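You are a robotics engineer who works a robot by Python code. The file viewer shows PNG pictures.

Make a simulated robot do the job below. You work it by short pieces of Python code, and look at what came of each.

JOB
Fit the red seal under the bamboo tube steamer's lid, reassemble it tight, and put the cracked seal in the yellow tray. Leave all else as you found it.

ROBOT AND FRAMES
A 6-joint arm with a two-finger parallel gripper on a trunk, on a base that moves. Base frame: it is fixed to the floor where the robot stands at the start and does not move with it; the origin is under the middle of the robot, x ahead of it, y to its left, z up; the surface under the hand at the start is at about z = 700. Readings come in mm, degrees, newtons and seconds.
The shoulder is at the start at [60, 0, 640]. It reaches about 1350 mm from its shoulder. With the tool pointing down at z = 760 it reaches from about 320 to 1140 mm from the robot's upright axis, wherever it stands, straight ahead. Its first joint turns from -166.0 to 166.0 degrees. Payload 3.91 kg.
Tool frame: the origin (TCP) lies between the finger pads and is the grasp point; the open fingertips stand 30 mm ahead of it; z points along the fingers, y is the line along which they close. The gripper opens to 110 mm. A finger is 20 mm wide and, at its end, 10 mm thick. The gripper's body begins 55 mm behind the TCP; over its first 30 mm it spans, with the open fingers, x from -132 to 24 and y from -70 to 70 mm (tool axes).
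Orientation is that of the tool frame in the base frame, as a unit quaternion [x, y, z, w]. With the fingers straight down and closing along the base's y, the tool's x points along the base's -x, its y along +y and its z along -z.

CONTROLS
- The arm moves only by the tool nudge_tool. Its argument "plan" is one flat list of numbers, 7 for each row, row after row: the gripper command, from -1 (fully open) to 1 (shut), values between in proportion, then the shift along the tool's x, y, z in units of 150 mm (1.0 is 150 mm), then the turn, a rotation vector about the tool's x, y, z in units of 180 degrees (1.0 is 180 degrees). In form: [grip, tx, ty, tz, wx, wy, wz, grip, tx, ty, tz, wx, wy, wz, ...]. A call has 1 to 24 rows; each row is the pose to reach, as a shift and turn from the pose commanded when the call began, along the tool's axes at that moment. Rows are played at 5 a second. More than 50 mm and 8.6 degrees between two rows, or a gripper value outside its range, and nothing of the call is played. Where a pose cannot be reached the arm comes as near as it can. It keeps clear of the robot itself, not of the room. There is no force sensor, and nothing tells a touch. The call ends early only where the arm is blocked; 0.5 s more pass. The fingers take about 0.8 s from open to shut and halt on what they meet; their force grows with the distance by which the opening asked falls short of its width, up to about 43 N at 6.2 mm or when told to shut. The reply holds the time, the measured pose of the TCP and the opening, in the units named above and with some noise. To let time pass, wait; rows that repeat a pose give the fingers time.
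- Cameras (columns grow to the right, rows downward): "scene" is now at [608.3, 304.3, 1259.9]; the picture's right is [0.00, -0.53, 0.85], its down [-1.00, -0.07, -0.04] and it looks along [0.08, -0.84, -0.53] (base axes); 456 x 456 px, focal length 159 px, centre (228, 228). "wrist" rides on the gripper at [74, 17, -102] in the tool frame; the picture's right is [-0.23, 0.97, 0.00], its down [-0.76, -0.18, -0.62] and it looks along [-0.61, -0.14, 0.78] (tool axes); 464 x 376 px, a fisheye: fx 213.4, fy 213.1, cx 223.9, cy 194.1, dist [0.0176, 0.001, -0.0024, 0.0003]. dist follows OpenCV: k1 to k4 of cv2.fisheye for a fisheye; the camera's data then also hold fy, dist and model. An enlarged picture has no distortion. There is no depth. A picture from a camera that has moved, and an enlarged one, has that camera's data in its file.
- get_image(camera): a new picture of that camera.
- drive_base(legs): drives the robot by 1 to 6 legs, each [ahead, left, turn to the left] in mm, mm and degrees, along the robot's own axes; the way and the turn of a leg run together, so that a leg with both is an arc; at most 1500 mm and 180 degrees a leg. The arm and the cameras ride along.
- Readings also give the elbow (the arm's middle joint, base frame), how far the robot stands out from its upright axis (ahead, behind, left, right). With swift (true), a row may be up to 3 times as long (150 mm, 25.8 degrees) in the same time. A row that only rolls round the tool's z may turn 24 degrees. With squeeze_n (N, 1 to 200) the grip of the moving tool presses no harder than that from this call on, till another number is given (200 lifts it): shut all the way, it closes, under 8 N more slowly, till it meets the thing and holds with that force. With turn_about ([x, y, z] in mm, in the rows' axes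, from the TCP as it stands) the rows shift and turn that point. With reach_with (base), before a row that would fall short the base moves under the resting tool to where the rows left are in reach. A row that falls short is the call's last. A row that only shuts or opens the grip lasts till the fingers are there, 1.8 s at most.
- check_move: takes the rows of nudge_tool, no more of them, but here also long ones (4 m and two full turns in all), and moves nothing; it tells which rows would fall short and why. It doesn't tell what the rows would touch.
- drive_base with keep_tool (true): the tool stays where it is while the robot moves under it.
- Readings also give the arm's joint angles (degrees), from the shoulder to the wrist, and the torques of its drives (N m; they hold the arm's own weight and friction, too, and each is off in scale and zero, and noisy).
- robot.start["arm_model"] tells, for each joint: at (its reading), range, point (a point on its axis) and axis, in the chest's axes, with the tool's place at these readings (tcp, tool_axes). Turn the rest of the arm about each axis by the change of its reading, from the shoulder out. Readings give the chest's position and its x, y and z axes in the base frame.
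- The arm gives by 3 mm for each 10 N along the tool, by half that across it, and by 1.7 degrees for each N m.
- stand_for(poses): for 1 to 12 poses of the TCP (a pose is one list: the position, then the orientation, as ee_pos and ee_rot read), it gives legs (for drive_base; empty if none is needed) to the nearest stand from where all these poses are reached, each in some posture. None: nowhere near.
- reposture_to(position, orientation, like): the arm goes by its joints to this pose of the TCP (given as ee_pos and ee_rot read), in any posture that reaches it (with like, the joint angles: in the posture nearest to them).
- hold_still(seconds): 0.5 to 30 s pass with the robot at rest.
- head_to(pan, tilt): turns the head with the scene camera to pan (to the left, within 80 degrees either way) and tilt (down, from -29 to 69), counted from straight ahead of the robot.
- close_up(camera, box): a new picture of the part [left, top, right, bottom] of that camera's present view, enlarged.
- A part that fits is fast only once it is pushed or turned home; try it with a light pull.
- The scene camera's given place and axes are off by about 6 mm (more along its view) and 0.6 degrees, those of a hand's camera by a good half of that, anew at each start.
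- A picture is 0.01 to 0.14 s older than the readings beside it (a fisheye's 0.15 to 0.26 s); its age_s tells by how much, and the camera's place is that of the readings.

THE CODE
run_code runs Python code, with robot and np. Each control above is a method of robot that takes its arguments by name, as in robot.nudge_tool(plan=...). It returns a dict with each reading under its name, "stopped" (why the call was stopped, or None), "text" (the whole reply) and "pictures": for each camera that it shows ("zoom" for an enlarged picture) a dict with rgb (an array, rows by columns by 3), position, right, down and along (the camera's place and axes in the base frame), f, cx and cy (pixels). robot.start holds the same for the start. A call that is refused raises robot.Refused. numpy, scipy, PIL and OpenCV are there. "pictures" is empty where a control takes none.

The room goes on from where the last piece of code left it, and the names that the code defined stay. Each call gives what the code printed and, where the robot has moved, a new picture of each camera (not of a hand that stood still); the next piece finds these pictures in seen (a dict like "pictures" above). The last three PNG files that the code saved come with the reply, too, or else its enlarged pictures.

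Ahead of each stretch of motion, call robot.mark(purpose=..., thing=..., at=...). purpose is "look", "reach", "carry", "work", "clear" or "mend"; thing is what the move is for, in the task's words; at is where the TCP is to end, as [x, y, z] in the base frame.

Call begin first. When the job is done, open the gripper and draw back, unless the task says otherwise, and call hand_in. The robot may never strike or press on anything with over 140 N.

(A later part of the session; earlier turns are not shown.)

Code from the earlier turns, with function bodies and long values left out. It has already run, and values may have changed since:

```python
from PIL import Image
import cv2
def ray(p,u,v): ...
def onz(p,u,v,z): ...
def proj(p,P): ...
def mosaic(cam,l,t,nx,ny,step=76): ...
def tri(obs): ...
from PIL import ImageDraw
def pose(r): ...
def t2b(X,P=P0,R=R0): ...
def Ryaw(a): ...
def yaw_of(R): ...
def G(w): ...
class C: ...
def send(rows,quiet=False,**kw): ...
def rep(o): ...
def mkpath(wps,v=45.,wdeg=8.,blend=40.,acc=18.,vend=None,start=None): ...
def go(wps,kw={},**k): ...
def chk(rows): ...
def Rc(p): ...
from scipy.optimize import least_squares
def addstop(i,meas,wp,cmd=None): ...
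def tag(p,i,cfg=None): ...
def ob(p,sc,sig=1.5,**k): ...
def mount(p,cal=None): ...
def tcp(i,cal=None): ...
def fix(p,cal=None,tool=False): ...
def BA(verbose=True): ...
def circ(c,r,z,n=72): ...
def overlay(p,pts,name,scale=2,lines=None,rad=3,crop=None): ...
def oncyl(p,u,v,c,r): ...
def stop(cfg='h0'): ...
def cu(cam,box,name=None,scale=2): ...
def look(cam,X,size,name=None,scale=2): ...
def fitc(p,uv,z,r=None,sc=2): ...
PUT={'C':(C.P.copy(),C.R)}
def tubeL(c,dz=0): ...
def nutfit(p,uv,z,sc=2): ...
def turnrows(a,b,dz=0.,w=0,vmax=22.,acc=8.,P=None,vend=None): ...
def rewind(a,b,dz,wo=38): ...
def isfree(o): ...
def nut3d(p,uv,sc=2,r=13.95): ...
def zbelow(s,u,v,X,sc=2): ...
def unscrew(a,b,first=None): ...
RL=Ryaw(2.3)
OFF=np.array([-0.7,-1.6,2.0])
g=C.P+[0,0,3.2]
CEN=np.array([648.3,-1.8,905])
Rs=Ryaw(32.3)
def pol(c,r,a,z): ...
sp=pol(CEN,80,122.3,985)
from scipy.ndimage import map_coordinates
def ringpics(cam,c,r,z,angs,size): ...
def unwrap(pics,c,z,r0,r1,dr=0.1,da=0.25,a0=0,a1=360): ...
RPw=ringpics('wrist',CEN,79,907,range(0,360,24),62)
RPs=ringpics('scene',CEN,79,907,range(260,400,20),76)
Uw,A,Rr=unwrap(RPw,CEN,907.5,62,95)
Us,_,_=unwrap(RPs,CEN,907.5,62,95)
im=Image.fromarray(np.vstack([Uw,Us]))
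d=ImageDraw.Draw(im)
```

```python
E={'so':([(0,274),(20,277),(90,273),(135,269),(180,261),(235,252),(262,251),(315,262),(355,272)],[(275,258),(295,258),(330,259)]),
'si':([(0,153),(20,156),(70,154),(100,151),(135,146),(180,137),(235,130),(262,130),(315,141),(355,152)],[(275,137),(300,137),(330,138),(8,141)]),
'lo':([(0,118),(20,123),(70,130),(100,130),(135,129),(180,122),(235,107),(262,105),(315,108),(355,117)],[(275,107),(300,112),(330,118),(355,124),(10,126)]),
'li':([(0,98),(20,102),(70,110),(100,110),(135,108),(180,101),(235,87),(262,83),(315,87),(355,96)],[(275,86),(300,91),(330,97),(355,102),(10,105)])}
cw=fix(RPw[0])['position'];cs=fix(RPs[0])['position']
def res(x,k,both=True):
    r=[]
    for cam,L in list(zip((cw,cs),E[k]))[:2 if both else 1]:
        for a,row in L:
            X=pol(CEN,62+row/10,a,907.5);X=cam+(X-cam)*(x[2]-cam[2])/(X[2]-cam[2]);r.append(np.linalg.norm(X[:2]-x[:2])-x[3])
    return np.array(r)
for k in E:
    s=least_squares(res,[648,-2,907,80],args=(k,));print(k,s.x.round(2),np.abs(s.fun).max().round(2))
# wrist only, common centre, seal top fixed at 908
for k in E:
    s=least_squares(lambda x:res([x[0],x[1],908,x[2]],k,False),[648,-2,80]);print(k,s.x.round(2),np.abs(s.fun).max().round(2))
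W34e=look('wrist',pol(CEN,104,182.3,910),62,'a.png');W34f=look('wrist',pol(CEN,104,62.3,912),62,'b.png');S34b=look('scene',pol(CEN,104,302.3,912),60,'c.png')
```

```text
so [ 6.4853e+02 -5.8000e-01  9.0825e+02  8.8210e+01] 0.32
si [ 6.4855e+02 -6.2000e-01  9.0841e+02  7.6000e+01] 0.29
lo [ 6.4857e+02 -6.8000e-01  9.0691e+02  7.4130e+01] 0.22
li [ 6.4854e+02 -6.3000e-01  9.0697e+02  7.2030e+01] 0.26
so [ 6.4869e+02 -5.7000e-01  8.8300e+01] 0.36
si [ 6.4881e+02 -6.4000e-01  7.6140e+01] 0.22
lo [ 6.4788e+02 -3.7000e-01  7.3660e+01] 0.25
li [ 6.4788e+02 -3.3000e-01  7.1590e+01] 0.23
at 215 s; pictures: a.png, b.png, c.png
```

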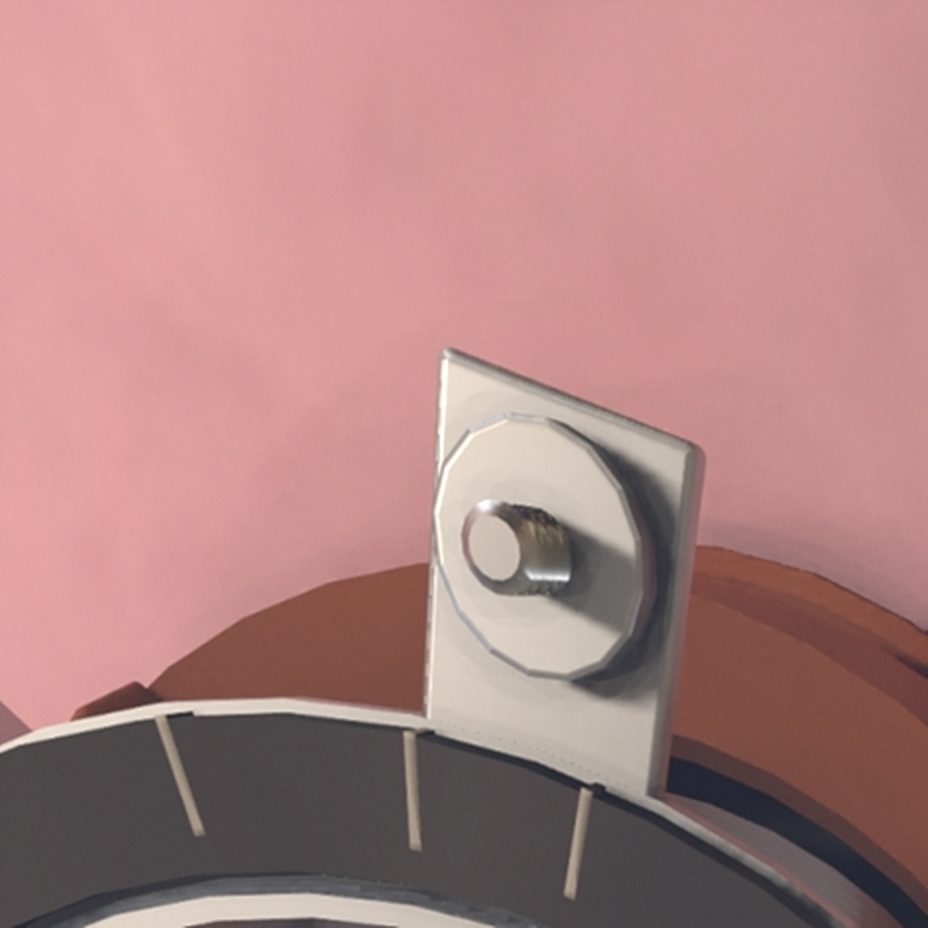

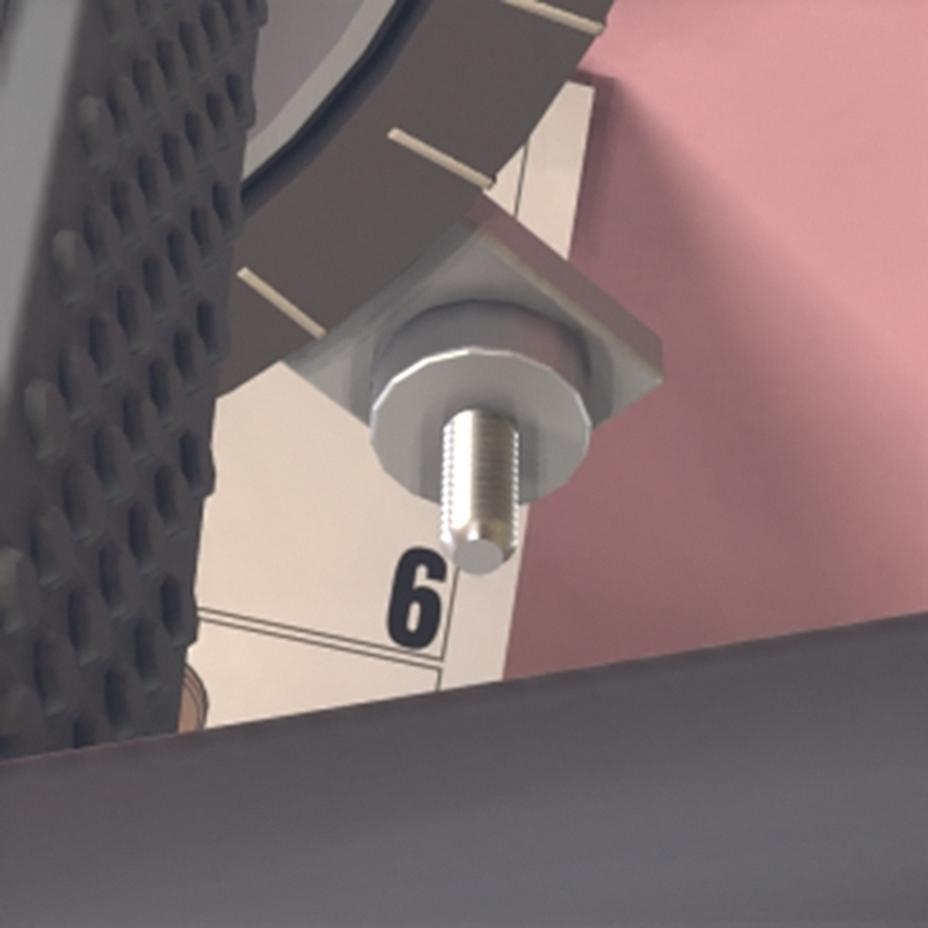

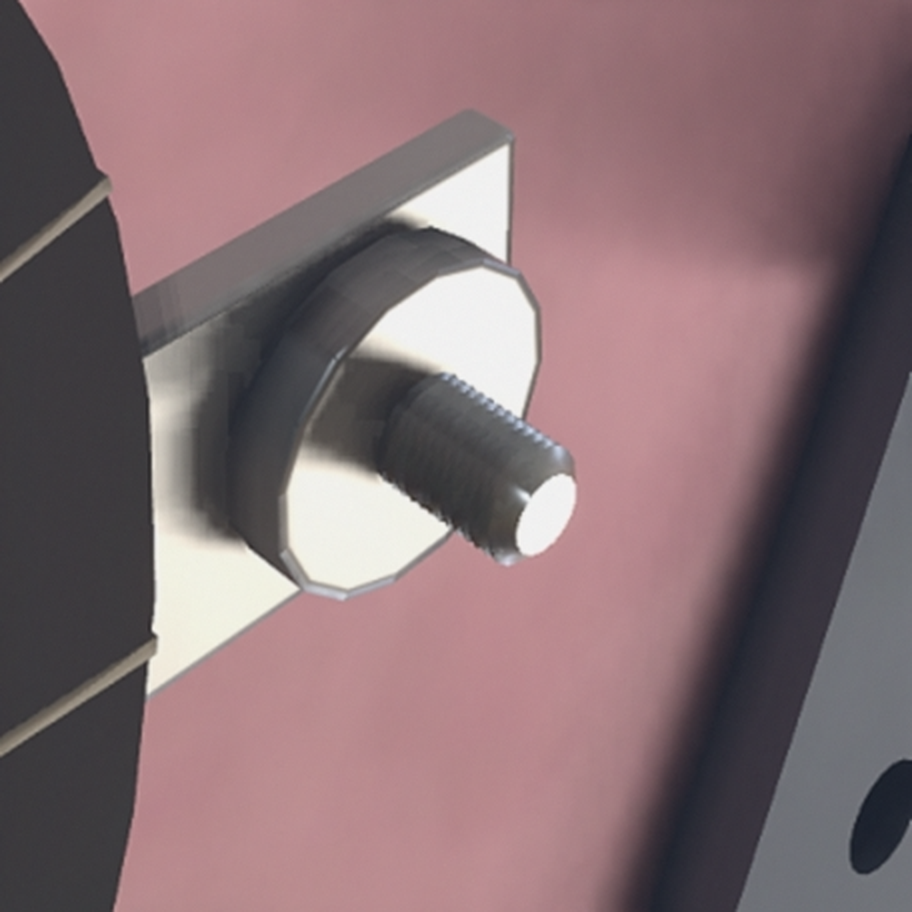

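```python
Pt,Rt=tcp(C.stop)
tg=pol([648.55,-0.62],81.75,122.3,941.5);g=C.P+tg-Pt;print(tg-Pt)
o=go([(g+[0,0,20],Rs,18,16),(g,Rs,16.5,10)],blend=8)
stop();Pt,Rt=tcp(C.stop);print(Pt)
W35=look('wrist',Pt-[0,0,31],62,'a.png')
RP2=ringpics('wrist',CEN,79,907,range(120,340,20),70);RS2=ringpics('scene',CEN,79,907,range(280,380,20),100)
Uw,A,Rr=unwrap(RP2,CEN,908.3,62,95);Us,_,_=unwrap(RS2,CEN,908.3,62,95)
Image.fromarray(np.vstack([Uw,Us])).save('b.png')
```

```text
[ -0.94116039   1.6864907  -44.24763639]
4 rows
t 216.7 pos [605.6  68.2 941.2] err [ 0.3 -0.9  2.4] rot err [-0.17  0.19 -0.03] yaw 32.3 w 16.2 q [-7.0, -4.0, 0.0, 107.8, -0.1, 76.2, -25.2] tq [0.83, -19.48, -3.05, -21.82, -0.23, -0.38, 0.38]
[604.78255841  67.40413769 940.85919387]
at 217 s; pictures: scene, wrist, a.png, b.png
```

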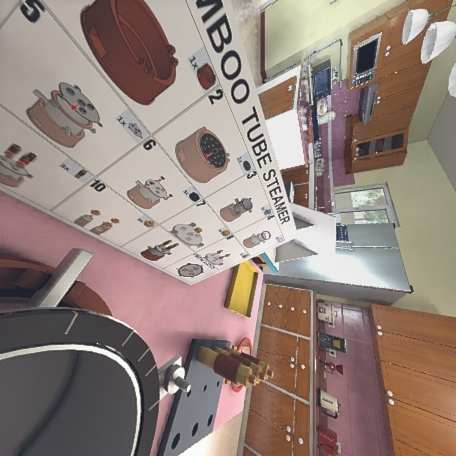

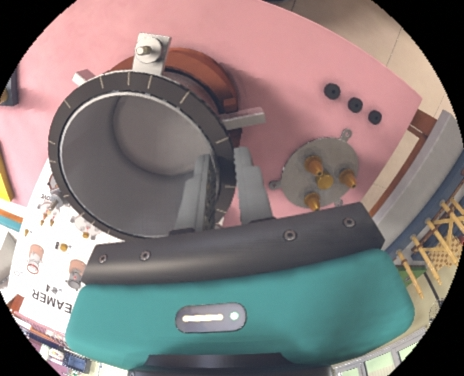

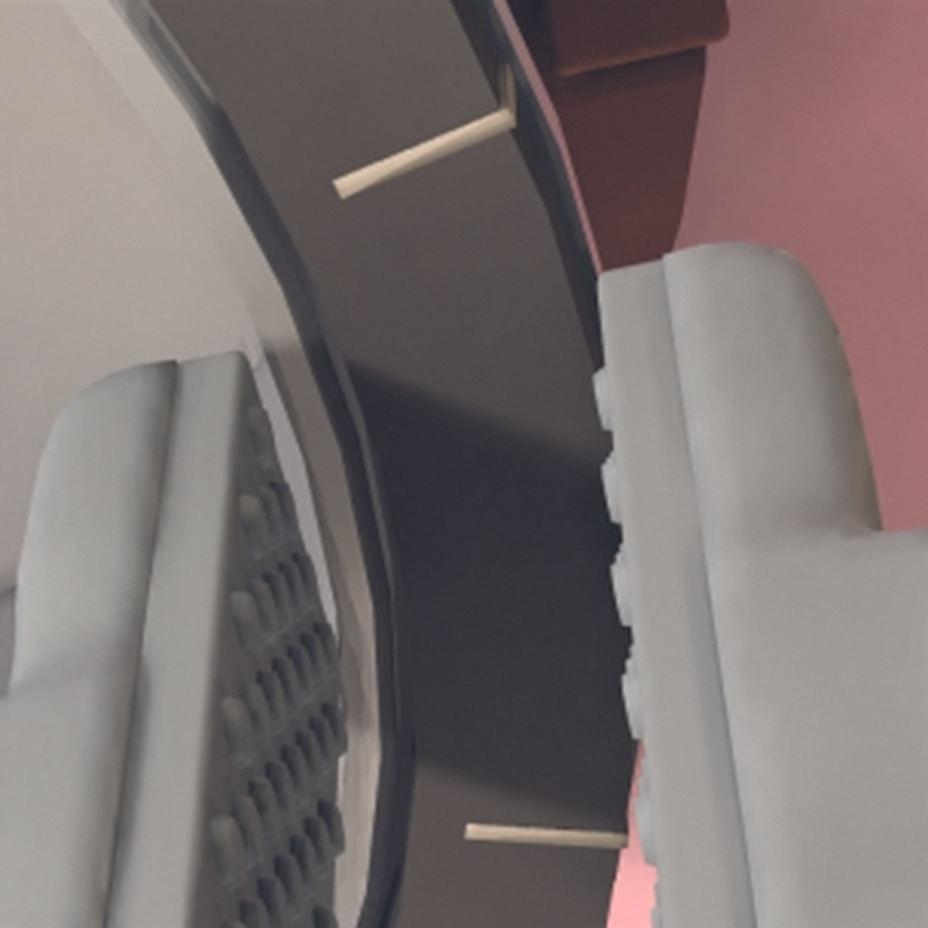

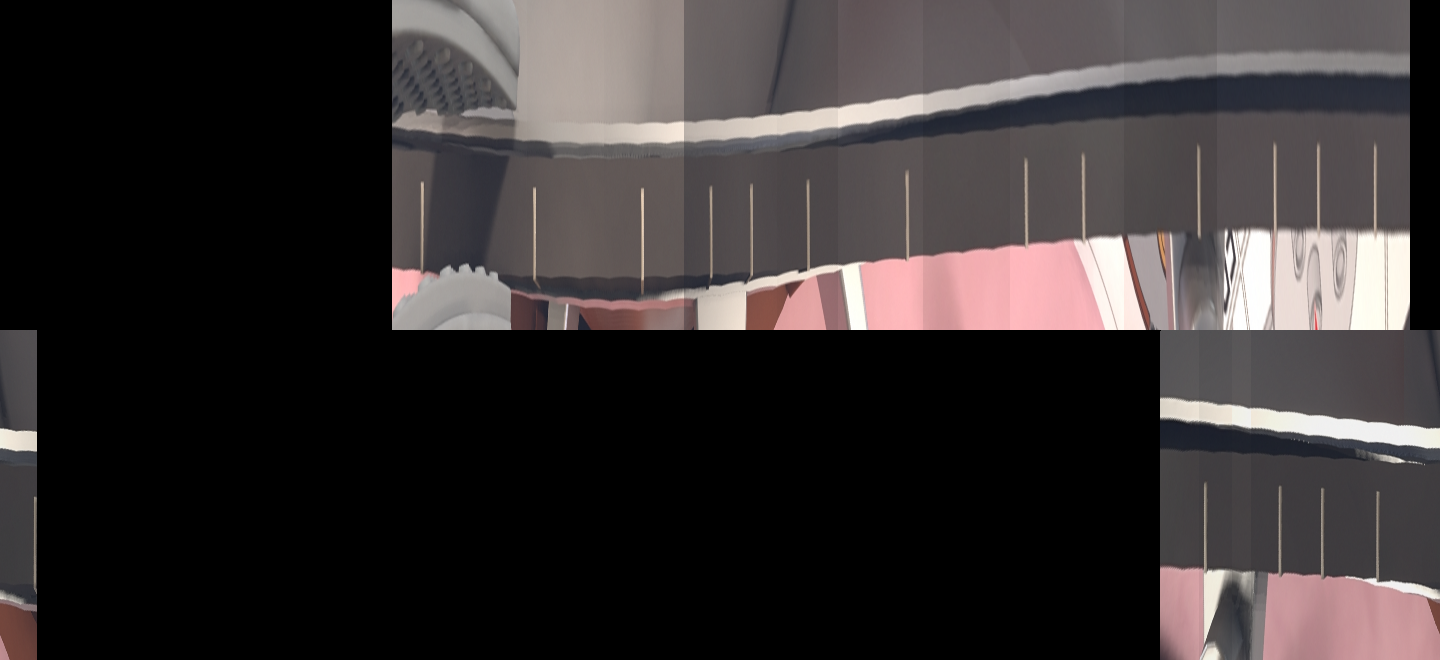

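```python
def fitring(data,c0,z0):
    def res(x):
        r=[]
        for cam,rad,L in data:
            for a,row in L:
                X=pol(c0,62+row/10,a,z0);X=cam+(X-cam)*(x[2]-cam[2])/(X[2]-cam[2]);r.append(np.linalg.norm(X[:2]-x[:2])-rad)
        return np.array(r)
    s=least_squares(res,[c0[0],c0[1],z0]);return s.x.round(2),np.abs(s.fun).max().round(2)
cw=fix(RP2[0])['position'];cs=fix(RS2[0])['position']
dw=[(cw,88.2,[(100,268),(135,276),(160,278),(185,275),(202,269),(230,256),(256,245),(271,238),(319,229),(344,231)]),(cw,76.,[(103,146),(135,156),(160,158),(190,153),(230,137),(270,119),(320,110),(345,112)])]
ds=[(cs,88.2,[(293,238),(320,243),(331,246)]),(cs,76.,[(293,119),(320,124),(345,132)])]
print(fitring(dw,CEN,908.3));x,e=fitring(dw+ds,CEN,908.3);print(x,e)
print('centre in tool',Rt.inv().apply(x-Pt))
w=fix(W35,tool=True)
for n,(u,v) in dict(Lp=(243,352),Lm=(345,745),Rp=(599,273)).items(): print(n,onz(w,u/2,v/2,29.76).round(2))
```

```text
(array([647.33,  -0.98, 906.94]), np.float64(0.3))
[647.36  -1.   906.92] 0.29
centre in tool [  0.3872715  -80.58523334  33.90728027]
Lp [ 9.86 -8.79 29.76]
Lm [-14.05  -9.65  29.76]
Rp [10.03  9.   29.76]
at 217 s; pictures: none, as the robot has not moved
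```

```python
g=C.P+Rs.apply([0,1.2,0])
o=send([(g+[0,0,-2],Rs,16.5),(g+[0,0,-4.5],Rs,16.5),(g+[0,0,-6.3],Rs,16.5)])
stop();Pt,Rt=tcp(C.stop);print(Pt)
W36=look('wrist',Pt-[0,0,31],62,'a.png')
```

```text
t 217.5 pos [604.4  67.9 937. ] err [-0.3 -2.2  4.5] rot err [-0.25  0.05 -0.03] yaw 32.3 w 16.2 q [-7.2, -4.0, 0.0, 108.3, -0.1, 75.6, -25.0] tq [0.94, -17.46, -2.13, -18.98, -0.22, -0.27, 0.32]
[604.57433504  68.2990014  936.7332148 ]
at 218 s; pictures: scene, wrist, a.png
```

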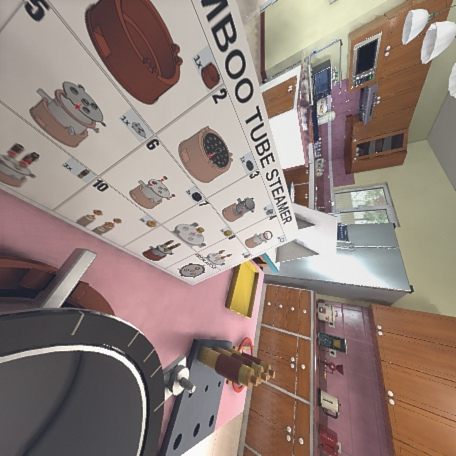

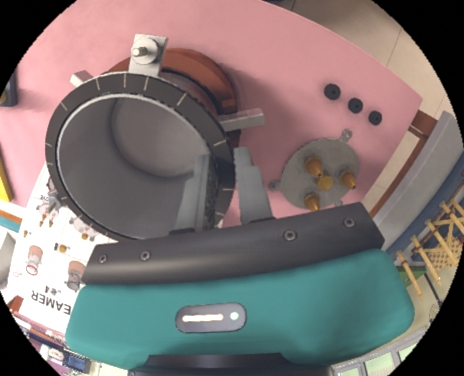

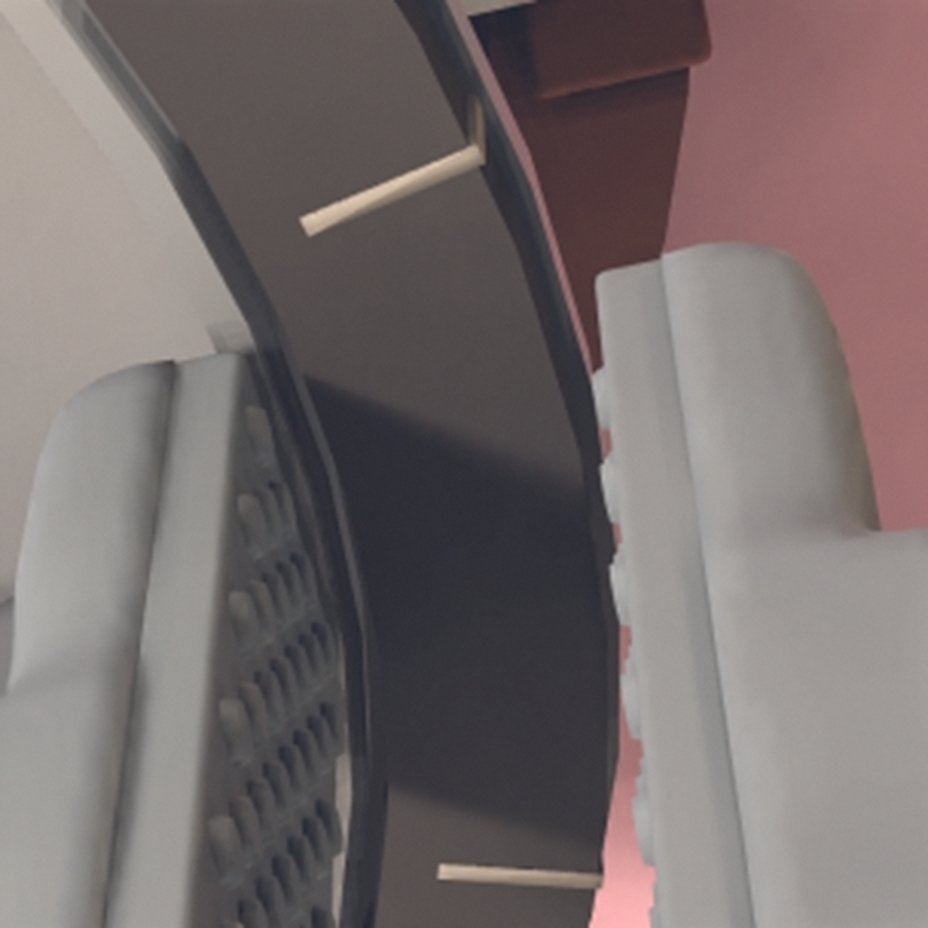

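```python
RP3=ringpics('wrist',CEN,79,907,range(120,340,20),70)
Uw,A,Rr=unwrap(RP3,CEN,908.3,62,95)
def edges(U,cols,r0,r1,sign):
    g=cv2.GaussianBlur(U.astype(float).mean(2),(9,3),0);out=[]
    for a in cols:
        pr=g[:,int(a*4)];d=np.gradient(pr)*sign;k=r0+np.argmax(d[r0:r1]);out.append((a,int(k)))
    return out
Image.fromarray(Uw).save('b.png')
cw=fix(RP3[0])['position']
U2,_,_=unwrap(RP2,CEN,908.3,62,95)
for U,c,s in((U2,fix(RP2[0])['position'],RP2[0]['stop']),(Uw,cw,C.stop)):
    oe=edges(U,[101,103,215,222,232,240,250,262,272,280,312,325,335],200,300,1)
    def cracks(U):
        g=U.astype(float).mean(2);out=[]
        for a in(105.5,133.6,160.6,177.7,188,202,226.7,256.5,271,299.6,318.7,329.6):
            c0=int(a*4);sub=g[130:215,c0-8:c0+9];pr=sub.max(1)-np.median(sub,1);k=np.argmax(pr>pr[-10:].mean()*.5);out.append(((c0-8+np.argmax(sub[-25:].mean(0)))/4,130+int(k)))
        return out
    cr=cracks(U);print(oe,cr)
    x,e=fitring([(c,88.2,oe),(c,79.2,cr)],CEN,908.3);P_,R_=tcp(s);print(x,e,R_.inv().apply(x-P_).round(2))
```

```text
[(101, 270), (103, 269), (215, 261), (222, 259), (232, 255), (240, 252), (250, 247), (262, 242), (272, 239), (280, 236), (312, 230), (325, 232), (335, 230)] [(np.float64(105.5), 131), (np.float64(133.75), 188), (np.float64(160.5), 189), (np.float64(177.75), 187), (np.float64(187.75), 184), (np.float64(202.0), 180), (np.float64(226.75), 172), (np.float64(256.5), 160), (np.float64(270.75), 155), (np.float64(299.5), 147), (np.float64(318.5), 145), (np.float64(329.5), 145)]
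[647.88  -1.8  906.31] 4.14 [  0.37 -81.54  34.52]
[(101, 262), (103, 261), (215, 256), (222, 254), (232, 250), (240, 248), (250, 243), (262, 240), (272, 237), (280, 235), (312, 230), (325, 231), (335, 230)] [(np.float64(105.75), 175), (np.float64(133.75), 182), (np.float64(160.75), 183), (np.float64(177.75), 182), (np.float64(188.0), 180), (np.float64(202.0), 176), (np.float64(226.75), 167), (np.float64(256.5), 157), (np.float64(271.0), 154), (np.float64(299.75), 147), (np.float64(318.5), 145), (np.float64(329.25), 145)]
[648.16  -1.33 906.5 ] 0.34 [  0.24 -82.06  30.46]
at 218 s; pictures: b.png
```

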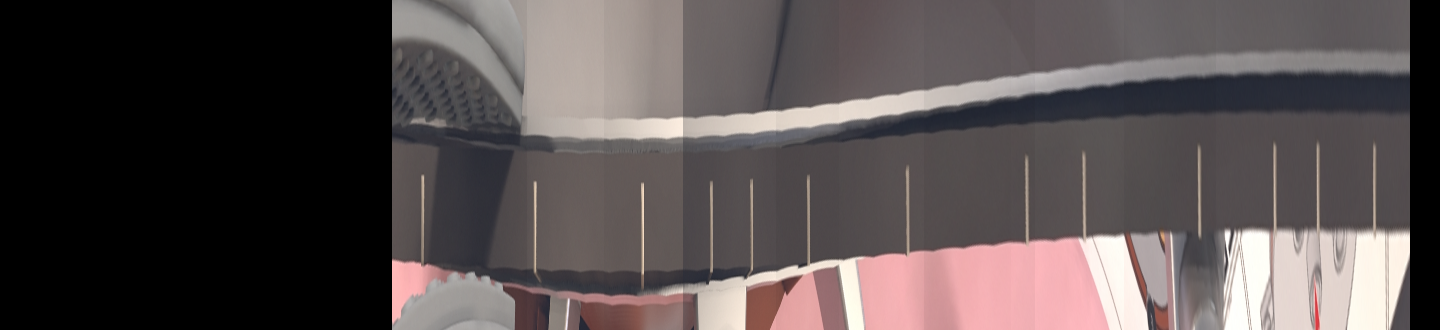

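```python
robot.mark(purpose='work',thing='cracked seal',at=[604.6,68,948])
g=C.P.copy()
o=send([(g,Rs,0)],squeeze_n=25)
stop();W37=look('wrist',Pt-[0,0,31],62,'a.png')
if o['width']>10:
    o=go([(g+[0,0,11],Rs,0,4)])
    stop();Pt,Rt=tcp(C.stop);W38=look('wrist',Pt-[0,0,31],62,'b.png');W38b=look('wrist',CEN,240,'c.png')
```

```text
t 218.2 pos [604.6  67.6 936.9] err [-0.1 -2.5  4.4] rot err [-0.19 -0.17 -0.14] yaw 32.2 w 9.6 q [-7.2, -4.0, 0.0, 108.3, -0.2, 75.5, -24.9] tq [-0.1, -17.8, -2.61, -17.94, 0.11, -0.32, 0.39]
at 218 s; pictures: scene, wrist, a.png
```

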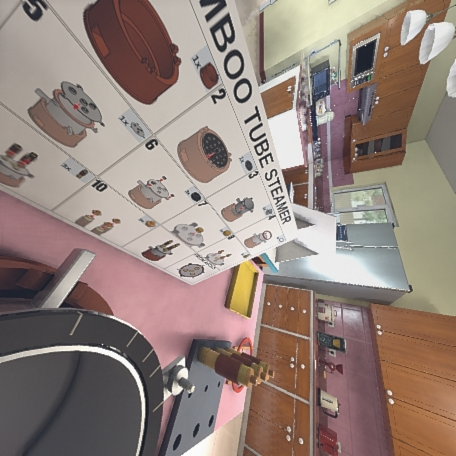

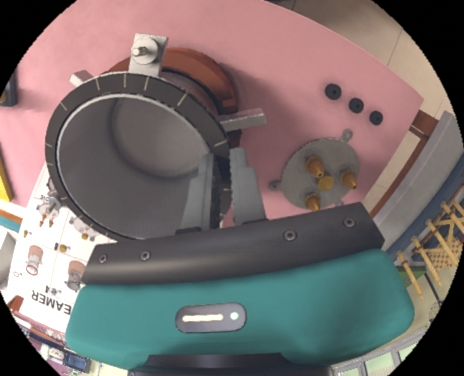

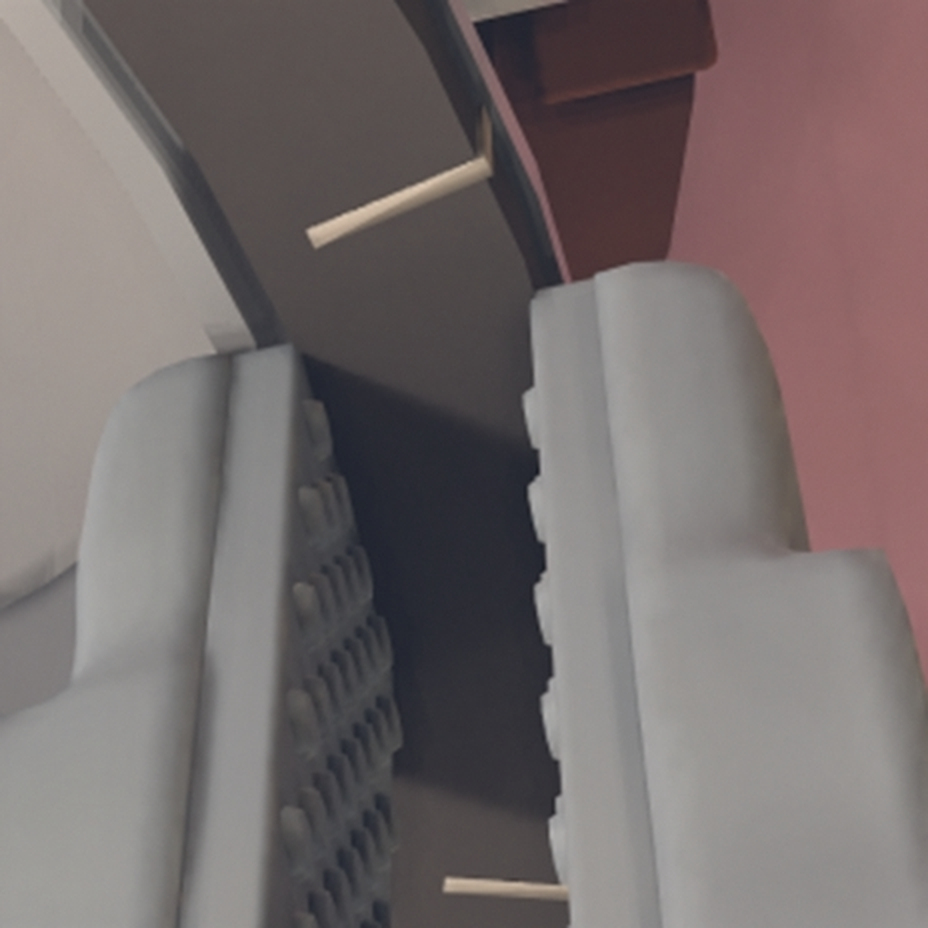

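```python
o=go([(g+[0,0,11],Rs,0,4)])
stop();Pt,Rt=tcp(C.stop);W38=look('wrist',Pt-[0,0,31],62,'b.png');W38b=look('wrist',CEN,240,'c.png')
```

```text
3 rows
t 219.3 pos [605.2  68.  944.9] err [ 0.5 -2.1  1.4] rot err [-0.22 -0.06 -0.03] yaw 32.3 w 9.5 q [-7.2, -4.2, 0.0, 107.6, -0.1, 76.4, -25.0] tq [1.16, -19.71, -2.29, -21.66, -0.29, -0.35, 0.22]
at 219 s; pictures: scene, wrist, b.png, c.png
```

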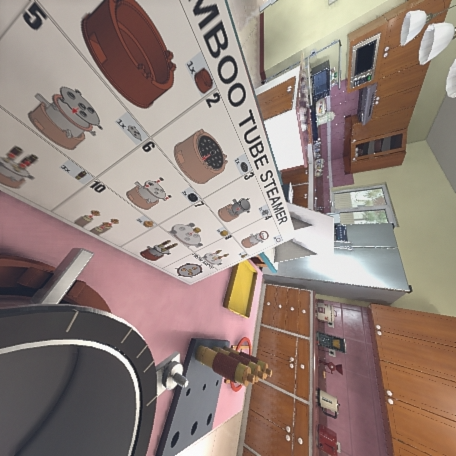

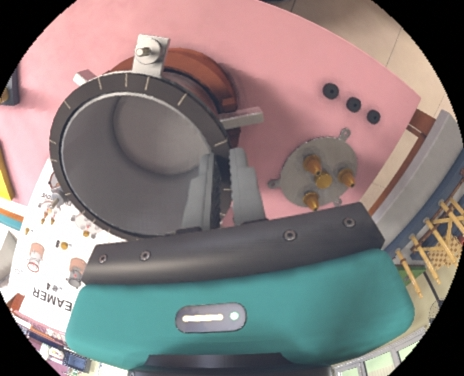

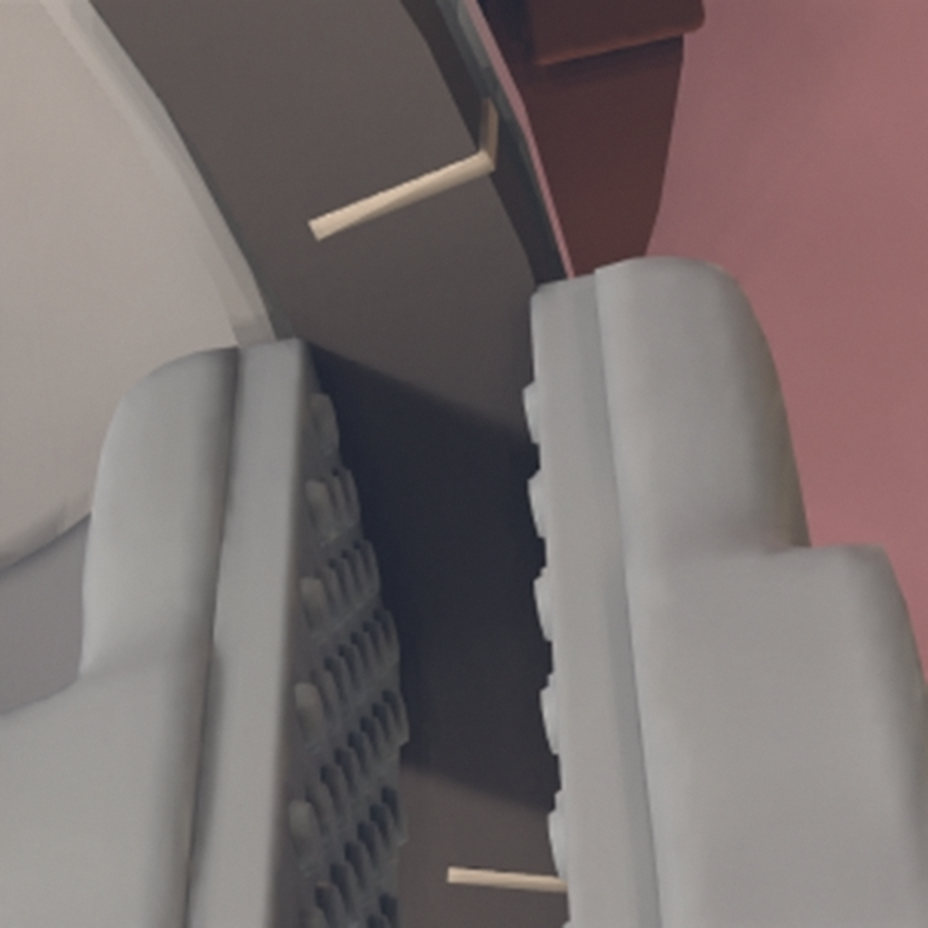

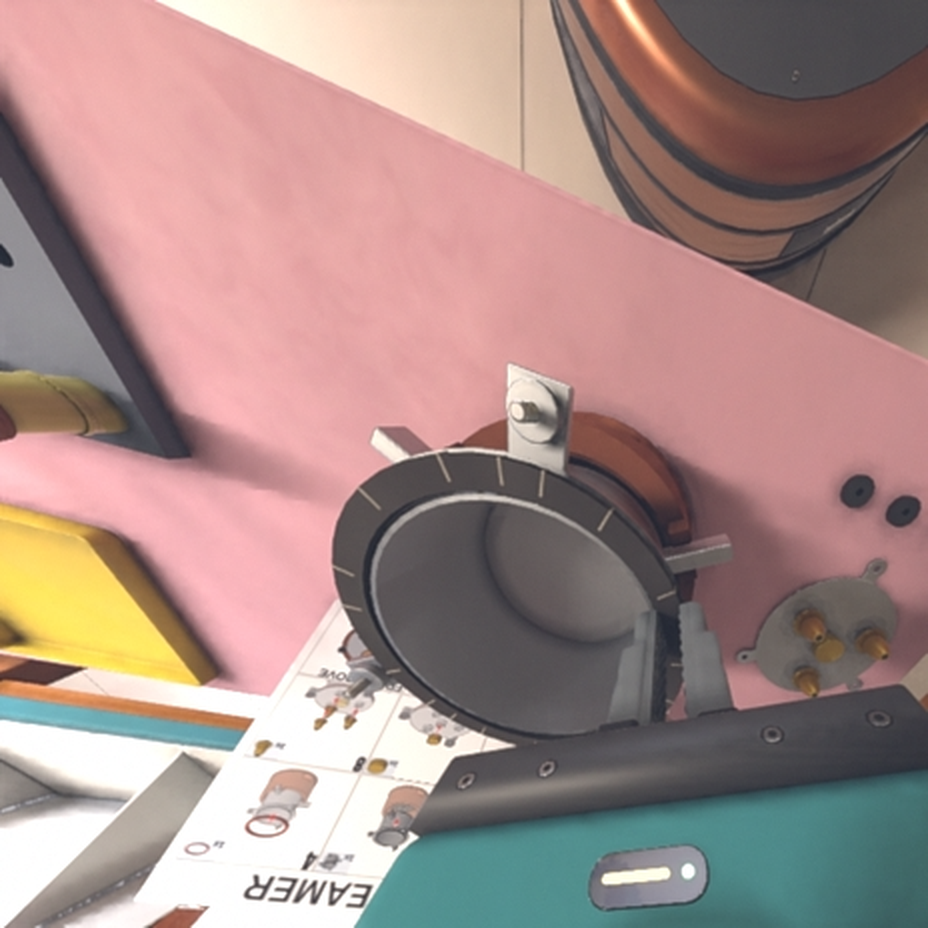

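```python
RP4=ringpics('wrist',CEN,79,910,range(120,340,20),70);RS4=ringpics('scene',CEN,79,907,range(280,380,20),100)
Uw,A,Rr=unwrap(RP4,CEN,908.3,62,95);Us,_,_=unwrap(RS4,CEN,908.3,62,95)
Image.fromarray(np.vstack([Uw,Us])).save('b.png')
S38=look('scene',pol(CEN,85,350,907),110,'a.png');print(Pt)
```

```text
[604.72641412  67.78202782 945.53984064]
at 219 s; pictures: b.png, a.png
```

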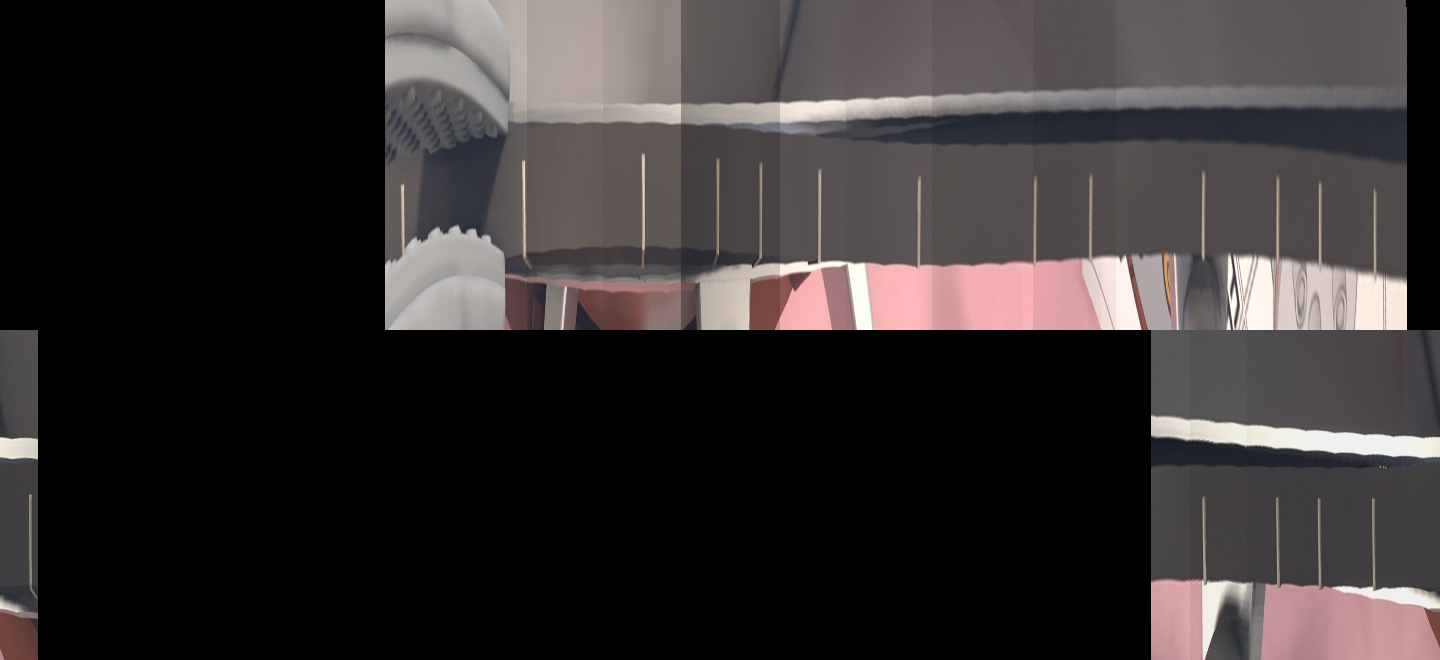

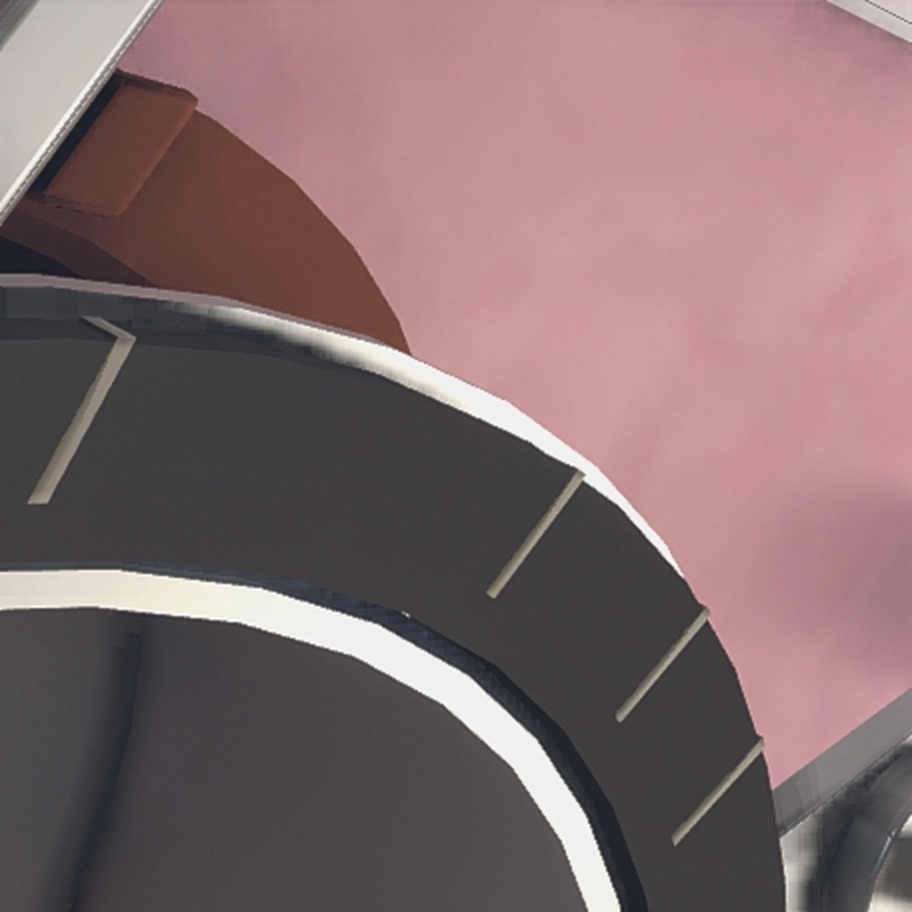

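```python
robot.mark(purpose='work',thing='cracked seal',at=[607.6,63.2,942])
g=C.P.copy();inw=Rs.apply([0,-1,0])
o=send([(g+inw*2+[0,0,1],Rs,0),(g+inw*4.5+[0,0,1],Rs,0),(g+inw*5.5+[0,0,0],Rs,0),(g+inw*5.5+[0,0,-2.5],Rs,0),(g+inw*5.5+[0,0,-2.5],Rs,20)])
stop();Pt,Rt=tcp(C.stop);print(Pt);W39=look('wrist',Pt-[0,0,31],70,'a.png')
RP5=ringpics('wrist',CEN,79,910,range(120,340,20),70);RS5=ringpics('scene',CEN,79,907,range(280,380,20),100)
Uw,A,Rr=unwrap(RP5,CEN,908.3,62,99);Us,_,_=unwrap(RS5,CEN,908.3,62,99)
Image.fromarray(np.vstack([Uw,Us])).save('b.png')
```

```text
t 220.6 pos [607.2  63.6 944.3] err [-0.4 -1.9  3.3] rot err [-0.22 -0.06 -0.14] yaw 32.2 w 19.7 q [-6.7, -3.9, 0.0, 107.5, -0.1, 76.4, -25.5] tq [0.8, -20.48, -2.22, -20.7, -0.26, -0.51, 0.35]
[607.05783317  63.65994336 944.35939062]
at 221 s; pictures: scene, wrist, a.png, b.png
```

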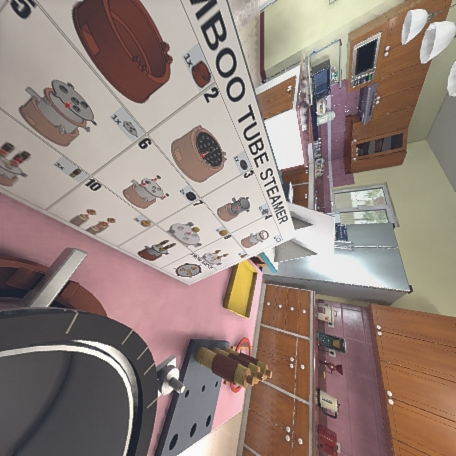

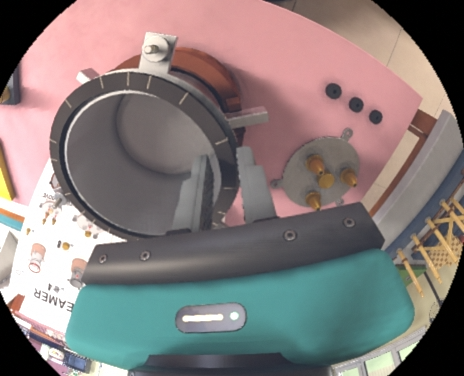

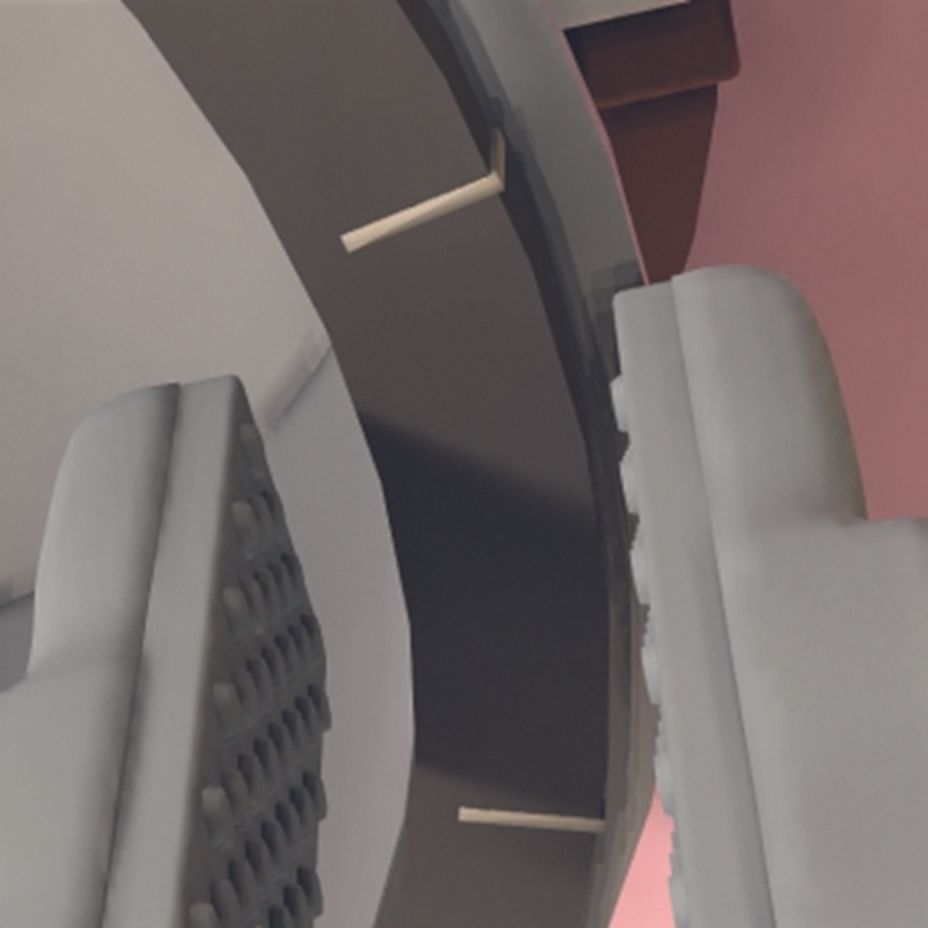

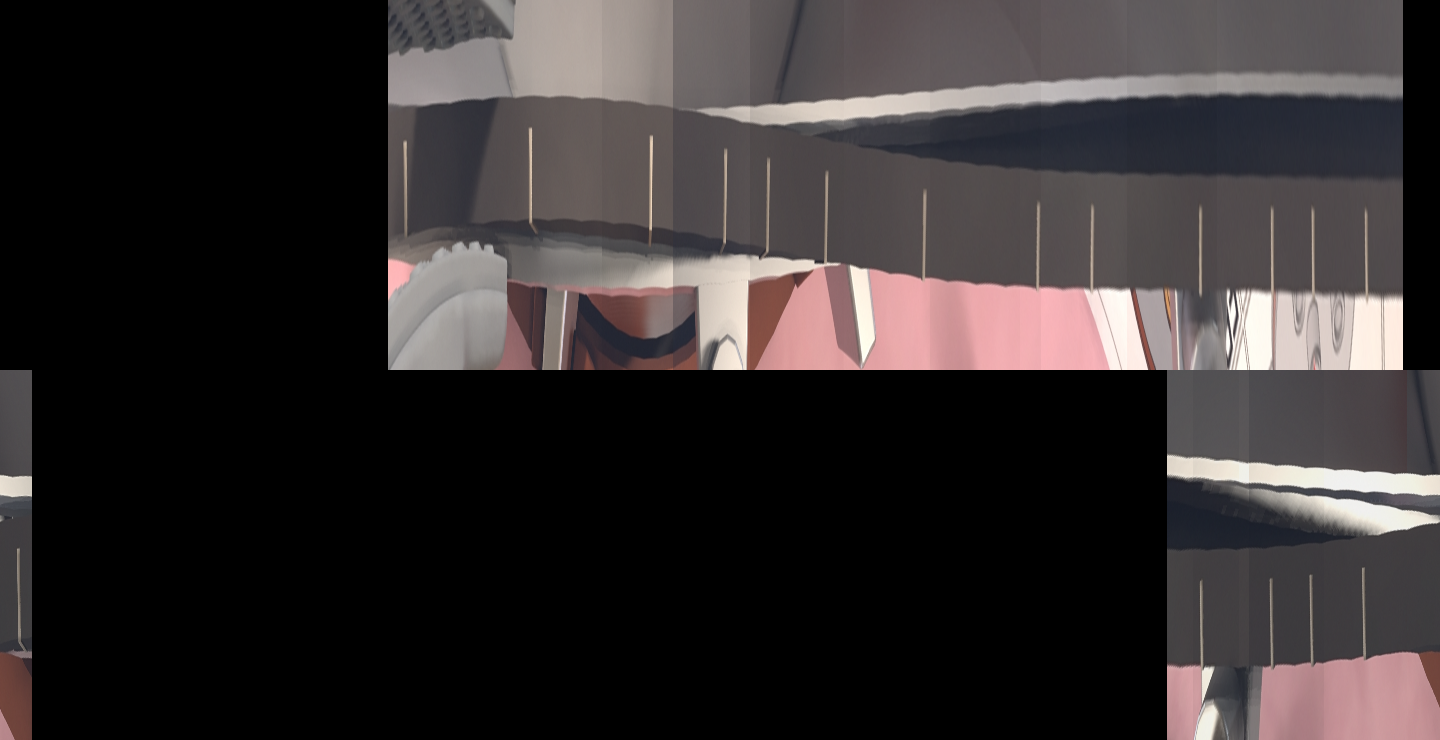

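```python
a=onz(fix(W38,tool=True),318/2,231/2,29);d=ray(fix(W39,tool=True),348/2,243/2);o_=fix(W39,tool=True)['position']
print(a,o_+d*(a[0]-o_[0])/d[0])
g=C.P+[0,0,-7]
o=send([(g+[0,0,3],Rs,20),(g,Rs,20),(g,Rs,0)],squeeze_n=200)
stop();Pt,Rt=tcp(C.stop);W40=look('wrist',Pt-[0,0,31],70,'a.png')
assert o['width']>9
robot.mark(purpose='carry',thing='cracked seal',at=[880,-520,745])
o=go([(g+[0,0,40],Rs,0,12)])
stop();Pt,Rt=tcp(C.stop);W41=look('wrist',Pt-[0,0,31],70,'b.png')
```

```text
[15.60013851 -3.46016128 29.        ] [15.60013851 -2.78642399 30.95100735]
t 221.9 pos [607.8  62.8 937.4] err [ 0.2 -2.7  3.4] rot err [-0.22 -0.06 -0.14] yaw 32.2 w 9.3 q [-6.6, -3.9, 0.0, 108.2, -0.1, 75.6, -25.5] tq [0.81, -20.45, -2.49, -21.1, -0.16, -0.38, 0.31]
4 rows
t 223.2 pos [606.1  64.1 977.8] err [-1.5 -1.4  3.8] rot err [-0.06  0.22 -0.14] yaw 32.2 w 9.3 q [-6.7, -4.4, 0.0, 104.5, -0.1, 79.9, -25.5] tq [0.58, -19.62, -2.43, -22.02, -0.3, -0.35, 0.39]
at 223 s; pictures: scene, wrist, a.png, b.png
```

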